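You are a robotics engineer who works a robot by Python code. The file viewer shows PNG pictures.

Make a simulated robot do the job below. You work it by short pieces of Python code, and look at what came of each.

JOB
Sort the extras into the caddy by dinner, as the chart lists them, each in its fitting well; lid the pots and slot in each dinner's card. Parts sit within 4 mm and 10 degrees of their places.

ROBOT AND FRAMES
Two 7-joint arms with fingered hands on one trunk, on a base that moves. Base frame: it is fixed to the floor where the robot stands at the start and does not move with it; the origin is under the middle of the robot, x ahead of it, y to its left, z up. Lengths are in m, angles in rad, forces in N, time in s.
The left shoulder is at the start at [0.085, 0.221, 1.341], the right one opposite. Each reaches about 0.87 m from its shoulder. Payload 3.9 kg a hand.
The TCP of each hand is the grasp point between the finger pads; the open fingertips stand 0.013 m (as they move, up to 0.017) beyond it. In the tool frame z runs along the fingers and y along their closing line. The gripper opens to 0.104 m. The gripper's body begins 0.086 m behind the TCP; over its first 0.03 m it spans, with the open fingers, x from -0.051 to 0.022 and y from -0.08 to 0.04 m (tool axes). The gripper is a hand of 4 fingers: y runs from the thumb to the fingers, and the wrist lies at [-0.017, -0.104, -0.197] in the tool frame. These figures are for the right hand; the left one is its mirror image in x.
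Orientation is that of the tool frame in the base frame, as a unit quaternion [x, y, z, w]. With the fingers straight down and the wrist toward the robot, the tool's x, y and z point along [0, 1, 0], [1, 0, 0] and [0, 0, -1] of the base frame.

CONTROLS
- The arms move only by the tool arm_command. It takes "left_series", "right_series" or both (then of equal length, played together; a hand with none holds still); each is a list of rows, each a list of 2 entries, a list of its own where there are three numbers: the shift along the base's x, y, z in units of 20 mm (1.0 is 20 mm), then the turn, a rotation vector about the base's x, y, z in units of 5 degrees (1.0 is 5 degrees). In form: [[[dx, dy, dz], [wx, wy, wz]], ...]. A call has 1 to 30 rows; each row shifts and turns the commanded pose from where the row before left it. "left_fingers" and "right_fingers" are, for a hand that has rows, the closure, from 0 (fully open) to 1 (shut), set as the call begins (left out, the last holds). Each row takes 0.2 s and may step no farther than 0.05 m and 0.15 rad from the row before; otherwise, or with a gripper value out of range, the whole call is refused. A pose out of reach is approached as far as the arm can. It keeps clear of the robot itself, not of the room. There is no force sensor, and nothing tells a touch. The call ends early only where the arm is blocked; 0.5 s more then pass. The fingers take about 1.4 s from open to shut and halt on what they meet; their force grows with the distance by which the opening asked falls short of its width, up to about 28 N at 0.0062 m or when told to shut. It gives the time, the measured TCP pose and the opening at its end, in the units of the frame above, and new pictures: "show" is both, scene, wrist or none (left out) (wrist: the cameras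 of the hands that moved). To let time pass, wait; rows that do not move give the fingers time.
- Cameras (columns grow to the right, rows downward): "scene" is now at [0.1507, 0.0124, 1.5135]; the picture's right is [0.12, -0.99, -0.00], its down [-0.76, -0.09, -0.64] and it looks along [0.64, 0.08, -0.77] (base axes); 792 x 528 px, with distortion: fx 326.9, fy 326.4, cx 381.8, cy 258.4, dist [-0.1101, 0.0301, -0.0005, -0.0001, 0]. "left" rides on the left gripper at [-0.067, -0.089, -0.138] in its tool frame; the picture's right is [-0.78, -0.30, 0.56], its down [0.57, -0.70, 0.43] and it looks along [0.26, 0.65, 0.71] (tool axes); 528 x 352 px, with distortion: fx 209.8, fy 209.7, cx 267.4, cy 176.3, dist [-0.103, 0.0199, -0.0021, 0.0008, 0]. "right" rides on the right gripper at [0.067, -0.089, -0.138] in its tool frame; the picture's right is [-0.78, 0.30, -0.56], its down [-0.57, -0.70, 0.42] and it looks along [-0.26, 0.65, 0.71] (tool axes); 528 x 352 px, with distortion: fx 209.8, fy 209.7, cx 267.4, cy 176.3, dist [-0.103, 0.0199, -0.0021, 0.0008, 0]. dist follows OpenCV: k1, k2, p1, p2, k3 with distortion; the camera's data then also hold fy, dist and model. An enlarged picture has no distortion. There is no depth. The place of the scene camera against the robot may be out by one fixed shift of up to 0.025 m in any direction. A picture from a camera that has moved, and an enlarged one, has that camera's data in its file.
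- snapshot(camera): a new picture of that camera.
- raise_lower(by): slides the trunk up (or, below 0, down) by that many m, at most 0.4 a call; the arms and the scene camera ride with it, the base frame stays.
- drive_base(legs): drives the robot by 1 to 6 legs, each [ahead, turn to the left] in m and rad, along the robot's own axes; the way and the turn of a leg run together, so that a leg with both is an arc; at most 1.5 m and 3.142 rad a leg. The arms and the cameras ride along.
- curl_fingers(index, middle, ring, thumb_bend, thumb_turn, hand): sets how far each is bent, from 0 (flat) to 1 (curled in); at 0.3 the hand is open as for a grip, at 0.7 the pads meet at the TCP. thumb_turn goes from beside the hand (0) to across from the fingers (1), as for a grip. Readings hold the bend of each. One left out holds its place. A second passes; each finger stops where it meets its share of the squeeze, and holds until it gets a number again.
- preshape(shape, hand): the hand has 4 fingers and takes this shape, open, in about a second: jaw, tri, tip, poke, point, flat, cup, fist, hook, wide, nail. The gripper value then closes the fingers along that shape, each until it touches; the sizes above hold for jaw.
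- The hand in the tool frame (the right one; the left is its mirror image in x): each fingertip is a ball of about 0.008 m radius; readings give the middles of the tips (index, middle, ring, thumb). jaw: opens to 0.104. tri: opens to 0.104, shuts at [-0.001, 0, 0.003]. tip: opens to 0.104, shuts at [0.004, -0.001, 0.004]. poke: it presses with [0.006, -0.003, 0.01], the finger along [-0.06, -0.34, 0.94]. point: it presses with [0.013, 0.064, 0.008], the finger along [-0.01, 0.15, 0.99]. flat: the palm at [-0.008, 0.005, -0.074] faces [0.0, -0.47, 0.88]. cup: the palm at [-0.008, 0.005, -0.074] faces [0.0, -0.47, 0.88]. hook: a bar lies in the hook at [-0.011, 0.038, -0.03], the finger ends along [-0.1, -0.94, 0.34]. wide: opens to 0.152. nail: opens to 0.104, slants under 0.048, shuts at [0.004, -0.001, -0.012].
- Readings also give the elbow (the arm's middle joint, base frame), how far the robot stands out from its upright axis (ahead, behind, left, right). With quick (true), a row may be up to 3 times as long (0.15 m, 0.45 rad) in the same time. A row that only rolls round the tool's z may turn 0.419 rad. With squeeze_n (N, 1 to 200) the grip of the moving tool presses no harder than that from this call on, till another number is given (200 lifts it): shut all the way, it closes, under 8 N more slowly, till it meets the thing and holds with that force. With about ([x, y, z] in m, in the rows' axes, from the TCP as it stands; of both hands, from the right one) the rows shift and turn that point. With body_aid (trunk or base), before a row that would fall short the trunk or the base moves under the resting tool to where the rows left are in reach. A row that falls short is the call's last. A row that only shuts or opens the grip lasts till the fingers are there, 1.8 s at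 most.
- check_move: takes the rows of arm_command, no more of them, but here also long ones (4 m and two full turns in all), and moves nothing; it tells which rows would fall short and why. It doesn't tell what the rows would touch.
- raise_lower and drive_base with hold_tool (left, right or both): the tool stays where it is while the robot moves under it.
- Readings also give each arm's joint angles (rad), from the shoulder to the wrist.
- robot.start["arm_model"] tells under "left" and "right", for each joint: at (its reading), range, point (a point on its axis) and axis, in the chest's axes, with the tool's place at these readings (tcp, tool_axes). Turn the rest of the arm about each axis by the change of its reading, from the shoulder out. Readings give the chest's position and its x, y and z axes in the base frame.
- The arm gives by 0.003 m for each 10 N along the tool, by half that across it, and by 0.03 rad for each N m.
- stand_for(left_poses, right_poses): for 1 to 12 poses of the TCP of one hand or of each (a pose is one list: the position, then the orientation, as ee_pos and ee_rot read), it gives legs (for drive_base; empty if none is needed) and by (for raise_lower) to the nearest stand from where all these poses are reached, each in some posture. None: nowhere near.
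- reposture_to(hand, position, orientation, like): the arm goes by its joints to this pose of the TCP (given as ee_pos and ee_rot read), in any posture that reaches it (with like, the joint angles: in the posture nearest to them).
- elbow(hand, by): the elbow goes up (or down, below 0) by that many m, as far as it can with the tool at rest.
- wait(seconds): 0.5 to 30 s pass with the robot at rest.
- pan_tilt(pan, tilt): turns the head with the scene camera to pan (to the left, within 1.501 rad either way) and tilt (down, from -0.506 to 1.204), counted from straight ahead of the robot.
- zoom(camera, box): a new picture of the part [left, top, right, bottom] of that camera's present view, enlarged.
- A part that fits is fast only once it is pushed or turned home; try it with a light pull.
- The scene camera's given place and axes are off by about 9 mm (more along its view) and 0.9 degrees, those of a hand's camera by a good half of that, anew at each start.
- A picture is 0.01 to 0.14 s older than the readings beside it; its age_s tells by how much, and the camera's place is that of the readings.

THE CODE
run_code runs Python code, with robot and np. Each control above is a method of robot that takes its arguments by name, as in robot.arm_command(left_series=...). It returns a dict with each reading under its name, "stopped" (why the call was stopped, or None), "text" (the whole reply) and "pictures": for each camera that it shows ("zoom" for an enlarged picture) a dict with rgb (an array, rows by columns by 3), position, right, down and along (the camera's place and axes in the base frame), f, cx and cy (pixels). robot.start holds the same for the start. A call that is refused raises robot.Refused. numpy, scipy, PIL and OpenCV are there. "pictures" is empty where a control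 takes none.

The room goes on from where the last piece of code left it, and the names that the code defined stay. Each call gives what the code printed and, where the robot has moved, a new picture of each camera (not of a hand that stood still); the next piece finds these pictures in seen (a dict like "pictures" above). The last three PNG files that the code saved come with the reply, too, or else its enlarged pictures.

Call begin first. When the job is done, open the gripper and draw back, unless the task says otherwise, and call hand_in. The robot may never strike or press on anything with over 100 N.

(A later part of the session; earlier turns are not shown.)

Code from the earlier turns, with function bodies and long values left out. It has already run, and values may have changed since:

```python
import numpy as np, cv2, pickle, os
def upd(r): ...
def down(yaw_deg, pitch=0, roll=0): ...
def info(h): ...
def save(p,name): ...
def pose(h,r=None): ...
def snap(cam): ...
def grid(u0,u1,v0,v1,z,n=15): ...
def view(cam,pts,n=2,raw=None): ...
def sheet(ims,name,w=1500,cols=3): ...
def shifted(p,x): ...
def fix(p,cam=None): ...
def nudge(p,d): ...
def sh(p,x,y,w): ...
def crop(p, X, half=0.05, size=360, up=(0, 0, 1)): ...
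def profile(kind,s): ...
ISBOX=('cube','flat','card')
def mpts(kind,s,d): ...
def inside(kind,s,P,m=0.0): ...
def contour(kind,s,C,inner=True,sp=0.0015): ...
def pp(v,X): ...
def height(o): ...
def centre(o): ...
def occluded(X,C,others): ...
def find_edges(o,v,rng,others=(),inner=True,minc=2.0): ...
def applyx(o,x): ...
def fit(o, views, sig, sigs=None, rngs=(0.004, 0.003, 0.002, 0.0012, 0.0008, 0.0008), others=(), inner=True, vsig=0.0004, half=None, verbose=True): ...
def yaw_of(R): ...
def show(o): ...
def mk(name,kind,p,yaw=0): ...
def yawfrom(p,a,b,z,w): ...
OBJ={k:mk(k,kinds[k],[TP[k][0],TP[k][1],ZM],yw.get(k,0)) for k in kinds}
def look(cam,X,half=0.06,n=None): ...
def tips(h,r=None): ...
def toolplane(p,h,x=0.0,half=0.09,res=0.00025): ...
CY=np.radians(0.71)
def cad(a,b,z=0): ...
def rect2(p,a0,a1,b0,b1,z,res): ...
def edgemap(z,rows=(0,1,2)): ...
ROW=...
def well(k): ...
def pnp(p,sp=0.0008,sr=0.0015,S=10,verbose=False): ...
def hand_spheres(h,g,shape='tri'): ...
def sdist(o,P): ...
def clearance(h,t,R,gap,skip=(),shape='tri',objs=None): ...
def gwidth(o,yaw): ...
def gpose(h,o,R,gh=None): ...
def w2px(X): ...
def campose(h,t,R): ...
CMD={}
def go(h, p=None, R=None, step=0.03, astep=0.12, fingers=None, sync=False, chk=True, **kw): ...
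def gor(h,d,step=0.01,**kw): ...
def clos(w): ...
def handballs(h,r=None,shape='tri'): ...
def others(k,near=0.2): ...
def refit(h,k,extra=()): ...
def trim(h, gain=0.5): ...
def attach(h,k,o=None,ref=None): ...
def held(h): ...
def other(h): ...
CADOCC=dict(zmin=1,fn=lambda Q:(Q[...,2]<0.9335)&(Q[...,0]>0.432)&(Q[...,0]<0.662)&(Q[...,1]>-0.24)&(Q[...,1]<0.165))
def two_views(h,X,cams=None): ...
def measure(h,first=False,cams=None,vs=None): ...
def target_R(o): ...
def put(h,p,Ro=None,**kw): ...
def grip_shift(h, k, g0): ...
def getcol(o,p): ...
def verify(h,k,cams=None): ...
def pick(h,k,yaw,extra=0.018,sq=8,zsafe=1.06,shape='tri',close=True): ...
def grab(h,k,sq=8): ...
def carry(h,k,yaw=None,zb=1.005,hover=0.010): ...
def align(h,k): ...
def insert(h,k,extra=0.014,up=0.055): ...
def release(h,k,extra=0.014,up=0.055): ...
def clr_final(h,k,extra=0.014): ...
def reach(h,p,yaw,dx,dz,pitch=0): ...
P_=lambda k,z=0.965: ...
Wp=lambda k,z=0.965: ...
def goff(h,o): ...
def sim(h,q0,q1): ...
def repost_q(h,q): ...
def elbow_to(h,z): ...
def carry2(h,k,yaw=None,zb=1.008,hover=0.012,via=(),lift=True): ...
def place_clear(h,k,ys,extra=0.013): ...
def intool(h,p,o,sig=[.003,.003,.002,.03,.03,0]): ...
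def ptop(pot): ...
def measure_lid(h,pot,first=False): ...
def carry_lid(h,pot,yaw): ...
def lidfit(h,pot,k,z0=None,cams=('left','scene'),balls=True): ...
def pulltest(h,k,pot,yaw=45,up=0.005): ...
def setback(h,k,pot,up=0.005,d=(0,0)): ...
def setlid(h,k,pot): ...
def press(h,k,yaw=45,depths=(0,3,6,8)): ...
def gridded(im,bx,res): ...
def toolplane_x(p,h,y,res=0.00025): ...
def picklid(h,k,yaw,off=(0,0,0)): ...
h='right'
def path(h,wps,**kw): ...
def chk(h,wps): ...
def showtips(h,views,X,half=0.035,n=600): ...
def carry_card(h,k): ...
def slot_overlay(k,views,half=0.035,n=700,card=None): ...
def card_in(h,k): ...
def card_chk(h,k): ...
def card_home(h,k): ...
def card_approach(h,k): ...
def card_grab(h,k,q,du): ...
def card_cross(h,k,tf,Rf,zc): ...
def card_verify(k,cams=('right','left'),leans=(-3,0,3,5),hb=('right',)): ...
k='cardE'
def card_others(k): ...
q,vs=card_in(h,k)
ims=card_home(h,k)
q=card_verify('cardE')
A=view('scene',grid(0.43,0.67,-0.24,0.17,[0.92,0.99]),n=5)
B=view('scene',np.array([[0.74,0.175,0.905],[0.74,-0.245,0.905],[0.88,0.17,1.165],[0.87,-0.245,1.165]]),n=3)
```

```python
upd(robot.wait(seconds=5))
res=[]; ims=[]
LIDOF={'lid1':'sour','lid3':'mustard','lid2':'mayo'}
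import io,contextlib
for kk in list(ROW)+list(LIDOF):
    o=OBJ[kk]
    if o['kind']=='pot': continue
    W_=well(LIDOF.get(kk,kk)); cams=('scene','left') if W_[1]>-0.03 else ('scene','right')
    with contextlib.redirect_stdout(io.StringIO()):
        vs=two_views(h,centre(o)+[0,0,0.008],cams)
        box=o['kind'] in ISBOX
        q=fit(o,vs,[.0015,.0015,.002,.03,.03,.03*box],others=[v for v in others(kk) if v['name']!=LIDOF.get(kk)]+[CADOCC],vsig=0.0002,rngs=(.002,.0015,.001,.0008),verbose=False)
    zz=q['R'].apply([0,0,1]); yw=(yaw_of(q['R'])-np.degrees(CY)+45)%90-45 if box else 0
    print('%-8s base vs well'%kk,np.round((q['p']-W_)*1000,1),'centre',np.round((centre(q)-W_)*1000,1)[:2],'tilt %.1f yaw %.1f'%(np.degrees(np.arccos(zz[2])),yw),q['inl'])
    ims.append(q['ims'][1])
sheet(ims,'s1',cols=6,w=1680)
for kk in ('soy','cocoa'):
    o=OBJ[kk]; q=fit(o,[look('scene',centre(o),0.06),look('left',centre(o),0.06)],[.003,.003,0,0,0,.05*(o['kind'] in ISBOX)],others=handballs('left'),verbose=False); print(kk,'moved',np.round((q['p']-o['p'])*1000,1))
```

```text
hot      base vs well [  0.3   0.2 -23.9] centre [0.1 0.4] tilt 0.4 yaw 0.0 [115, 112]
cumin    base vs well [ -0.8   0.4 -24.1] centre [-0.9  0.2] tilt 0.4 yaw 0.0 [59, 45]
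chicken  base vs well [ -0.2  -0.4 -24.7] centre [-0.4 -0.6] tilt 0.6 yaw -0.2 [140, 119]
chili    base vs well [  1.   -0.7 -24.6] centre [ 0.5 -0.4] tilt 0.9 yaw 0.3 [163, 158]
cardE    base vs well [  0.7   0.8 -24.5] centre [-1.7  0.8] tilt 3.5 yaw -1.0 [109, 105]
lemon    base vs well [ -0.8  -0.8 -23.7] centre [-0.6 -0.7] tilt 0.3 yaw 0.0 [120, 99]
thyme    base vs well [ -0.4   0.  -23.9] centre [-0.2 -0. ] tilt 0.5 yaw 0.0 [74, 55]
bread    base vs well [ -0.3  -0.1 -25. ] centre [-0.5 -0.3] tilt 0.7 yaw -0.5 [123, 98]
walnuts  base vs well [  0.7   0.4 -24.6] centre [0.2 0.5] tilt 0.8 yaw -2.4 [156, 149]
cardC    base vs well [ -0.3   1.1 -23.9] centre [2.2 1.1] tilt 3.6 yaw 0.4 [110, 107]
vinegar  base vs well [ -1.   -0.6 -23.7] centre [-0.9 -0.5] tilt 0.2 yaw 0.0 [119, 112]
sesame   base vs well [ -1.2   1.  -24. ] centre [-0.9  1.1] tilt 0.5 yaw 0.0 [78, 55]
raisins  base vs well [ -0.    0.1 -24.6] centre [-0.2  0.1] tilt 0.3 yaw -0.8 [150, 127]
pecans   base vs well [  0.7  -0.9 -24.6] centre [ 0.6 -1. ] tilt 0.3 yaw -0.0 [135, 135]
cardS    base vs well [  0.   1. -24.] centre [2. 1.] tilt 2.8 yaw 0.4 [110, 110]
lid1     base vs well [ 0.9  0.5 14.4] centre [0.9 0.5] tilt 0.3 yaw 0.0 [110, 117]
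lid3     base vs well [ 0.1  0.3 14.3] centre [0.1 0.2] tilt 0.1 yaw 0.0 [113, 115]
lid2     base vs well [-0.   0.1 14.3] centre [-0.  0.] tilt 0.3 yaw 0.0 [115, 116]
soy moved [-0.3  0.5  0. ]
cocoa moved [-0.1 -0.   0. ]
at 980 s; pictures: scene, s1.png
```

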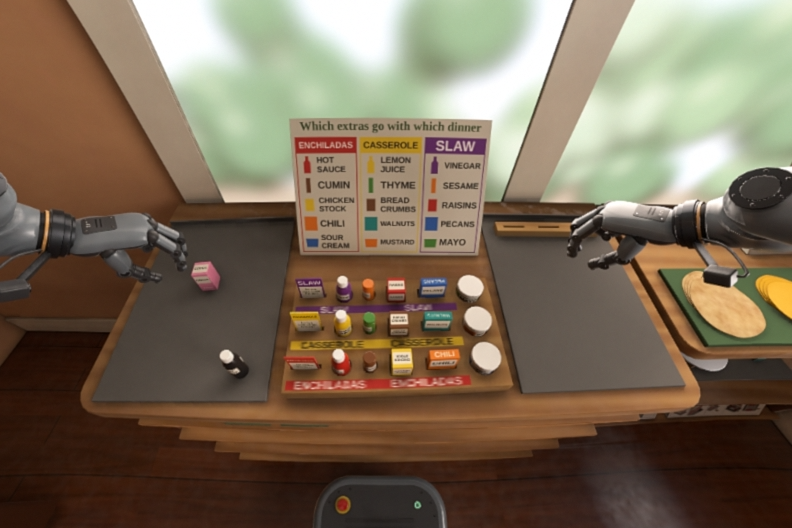

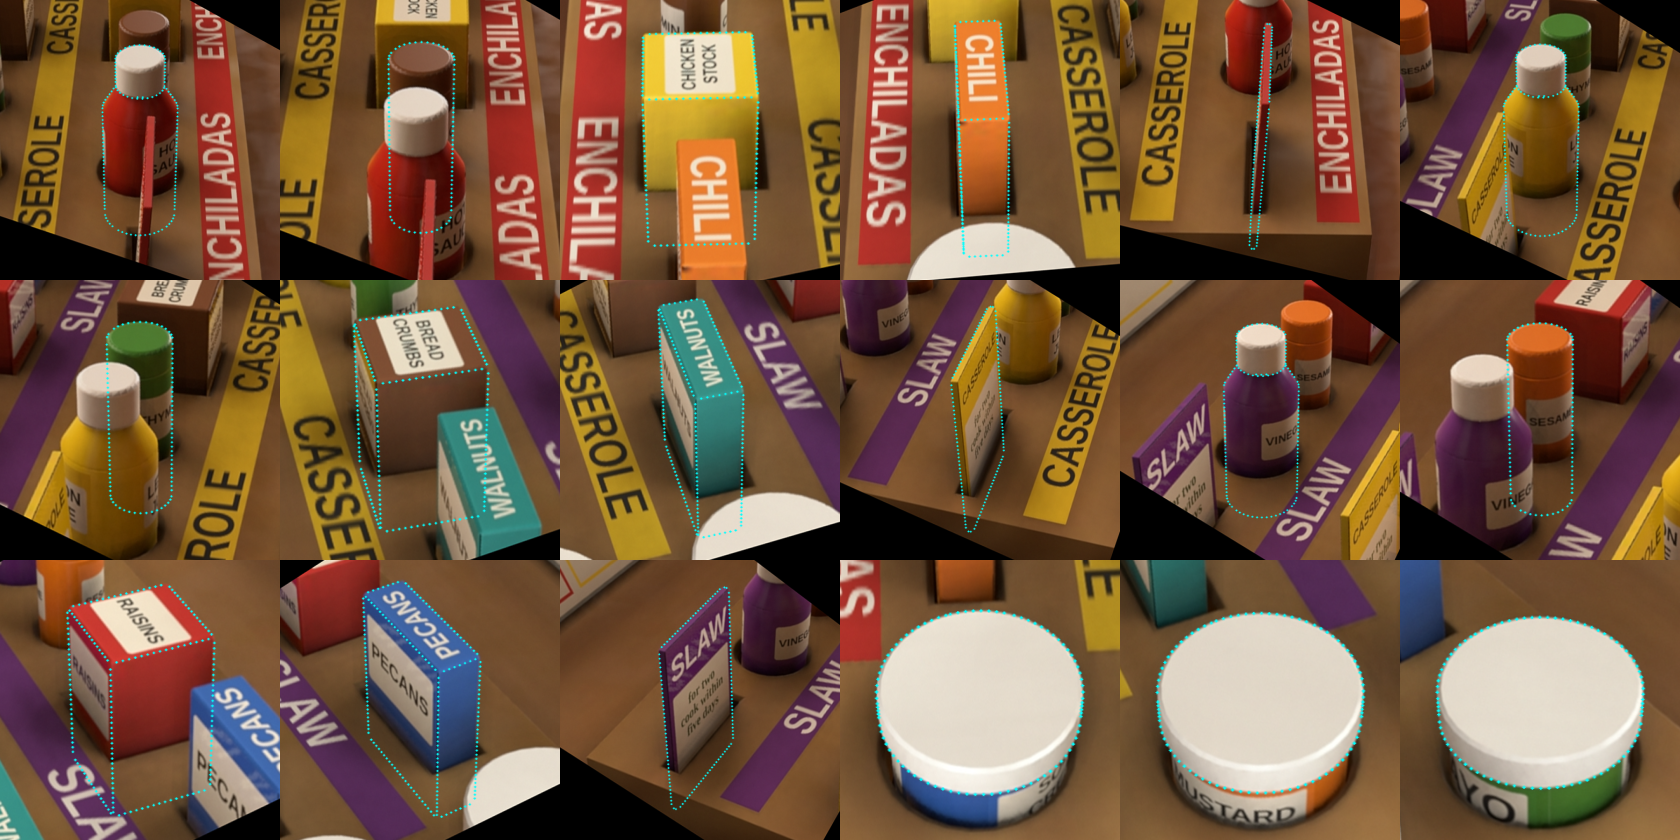

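```python
upd(robot.raise_lower(by=0.08))
for hh in ('left','right'): CMD[hh]=pose(hh)
go('left',CMD['left'][0]+[-0.03,0.02,0],fingers=0.0,step=0.015)
go('right',CMD['right'][0]+[-0.03,-0.02,0],fingers=0.0,step=0.015)
upd(robot.wait(seconds=2)); info('left'); info('right')
A=view('scene',grid(0.43,0.67,-0.24,0.17,[0.92,0.99]),n=4); save(A,'s1')
```

```text
go left [0.559  0.3606 1.1592] err [ 0.3 -0.1  3.3  0.   0.   0. ] w 0.0935
 go right [ 0.5689 -0.3795  1.1686] err [-1.1 -0.1  0.5 -0.1 -0.1 -0. ] w 0.0925
left t 986.4 pos [0.5592 0.3605 1.1626] yaw -54.9 z [ 0.0958 -0.1443 -0.9849] w 0.096 q [1.744, 2.14, -2.028, 2.117, 2.449, -0.749, -1.143] elb [0.139, 0.3371, 1.4797]
right t 986.4 pos [ 0.569  -0.3798  1.1691] yaw 44.6 z [ 0.12    0.122  -0.9852] w 0.0936 q [1.752, 2.101, -2.021, 2.159, 2.321, -0.613, -0.906] elb [0.3683, -0.6297, 1.4802]
at 987 s; pictures: scene, right, left, s1.png
```

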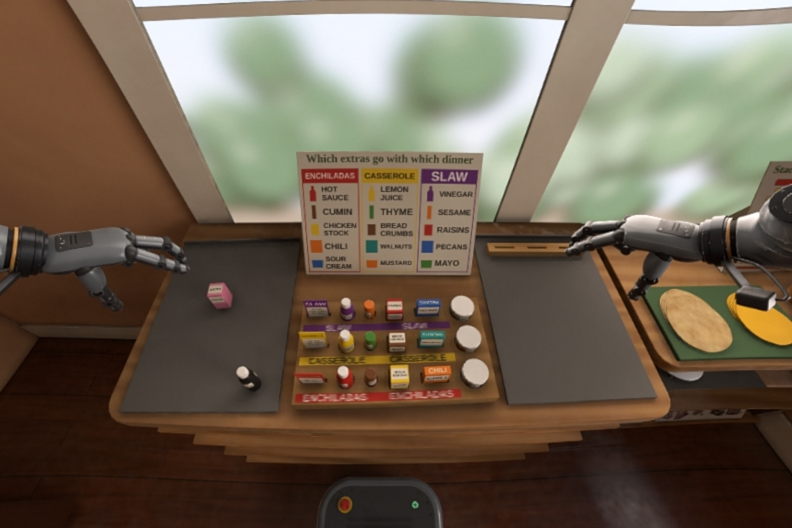

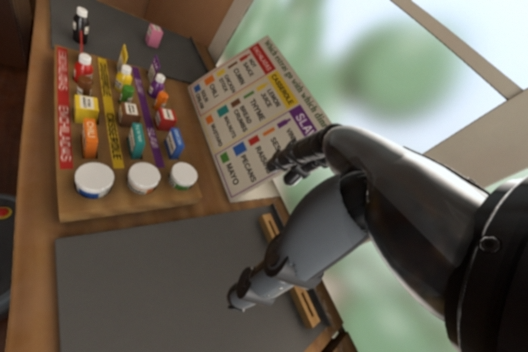

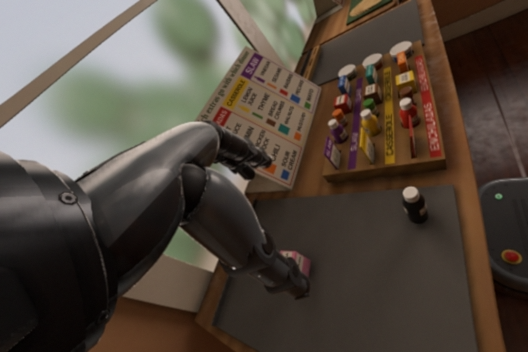

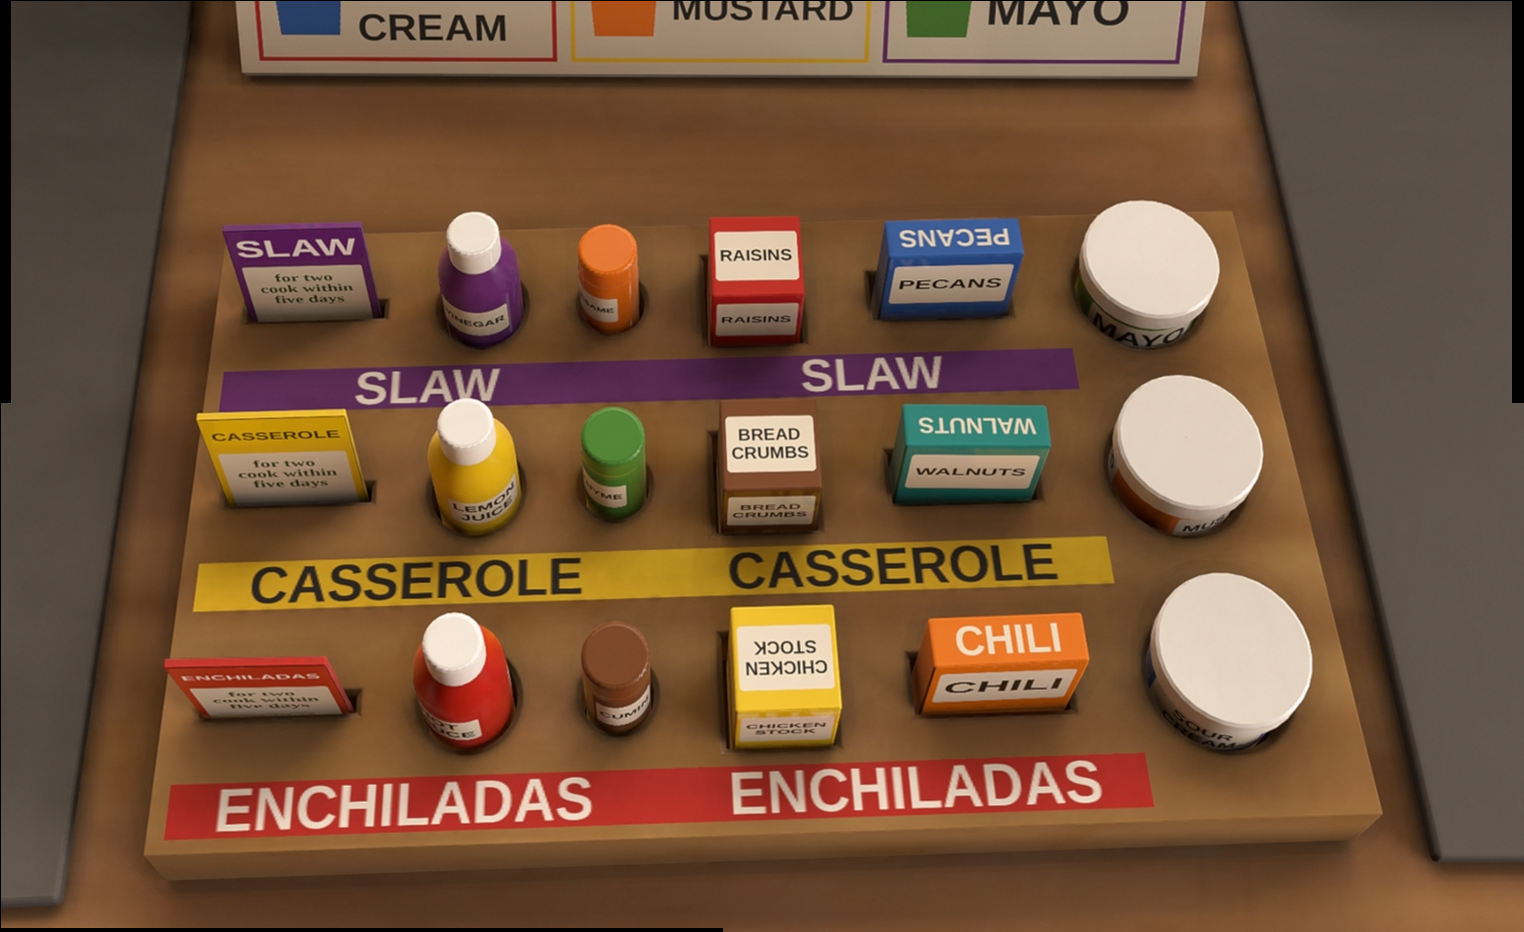

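Request:
hand_in()

```text
Handed in.
```

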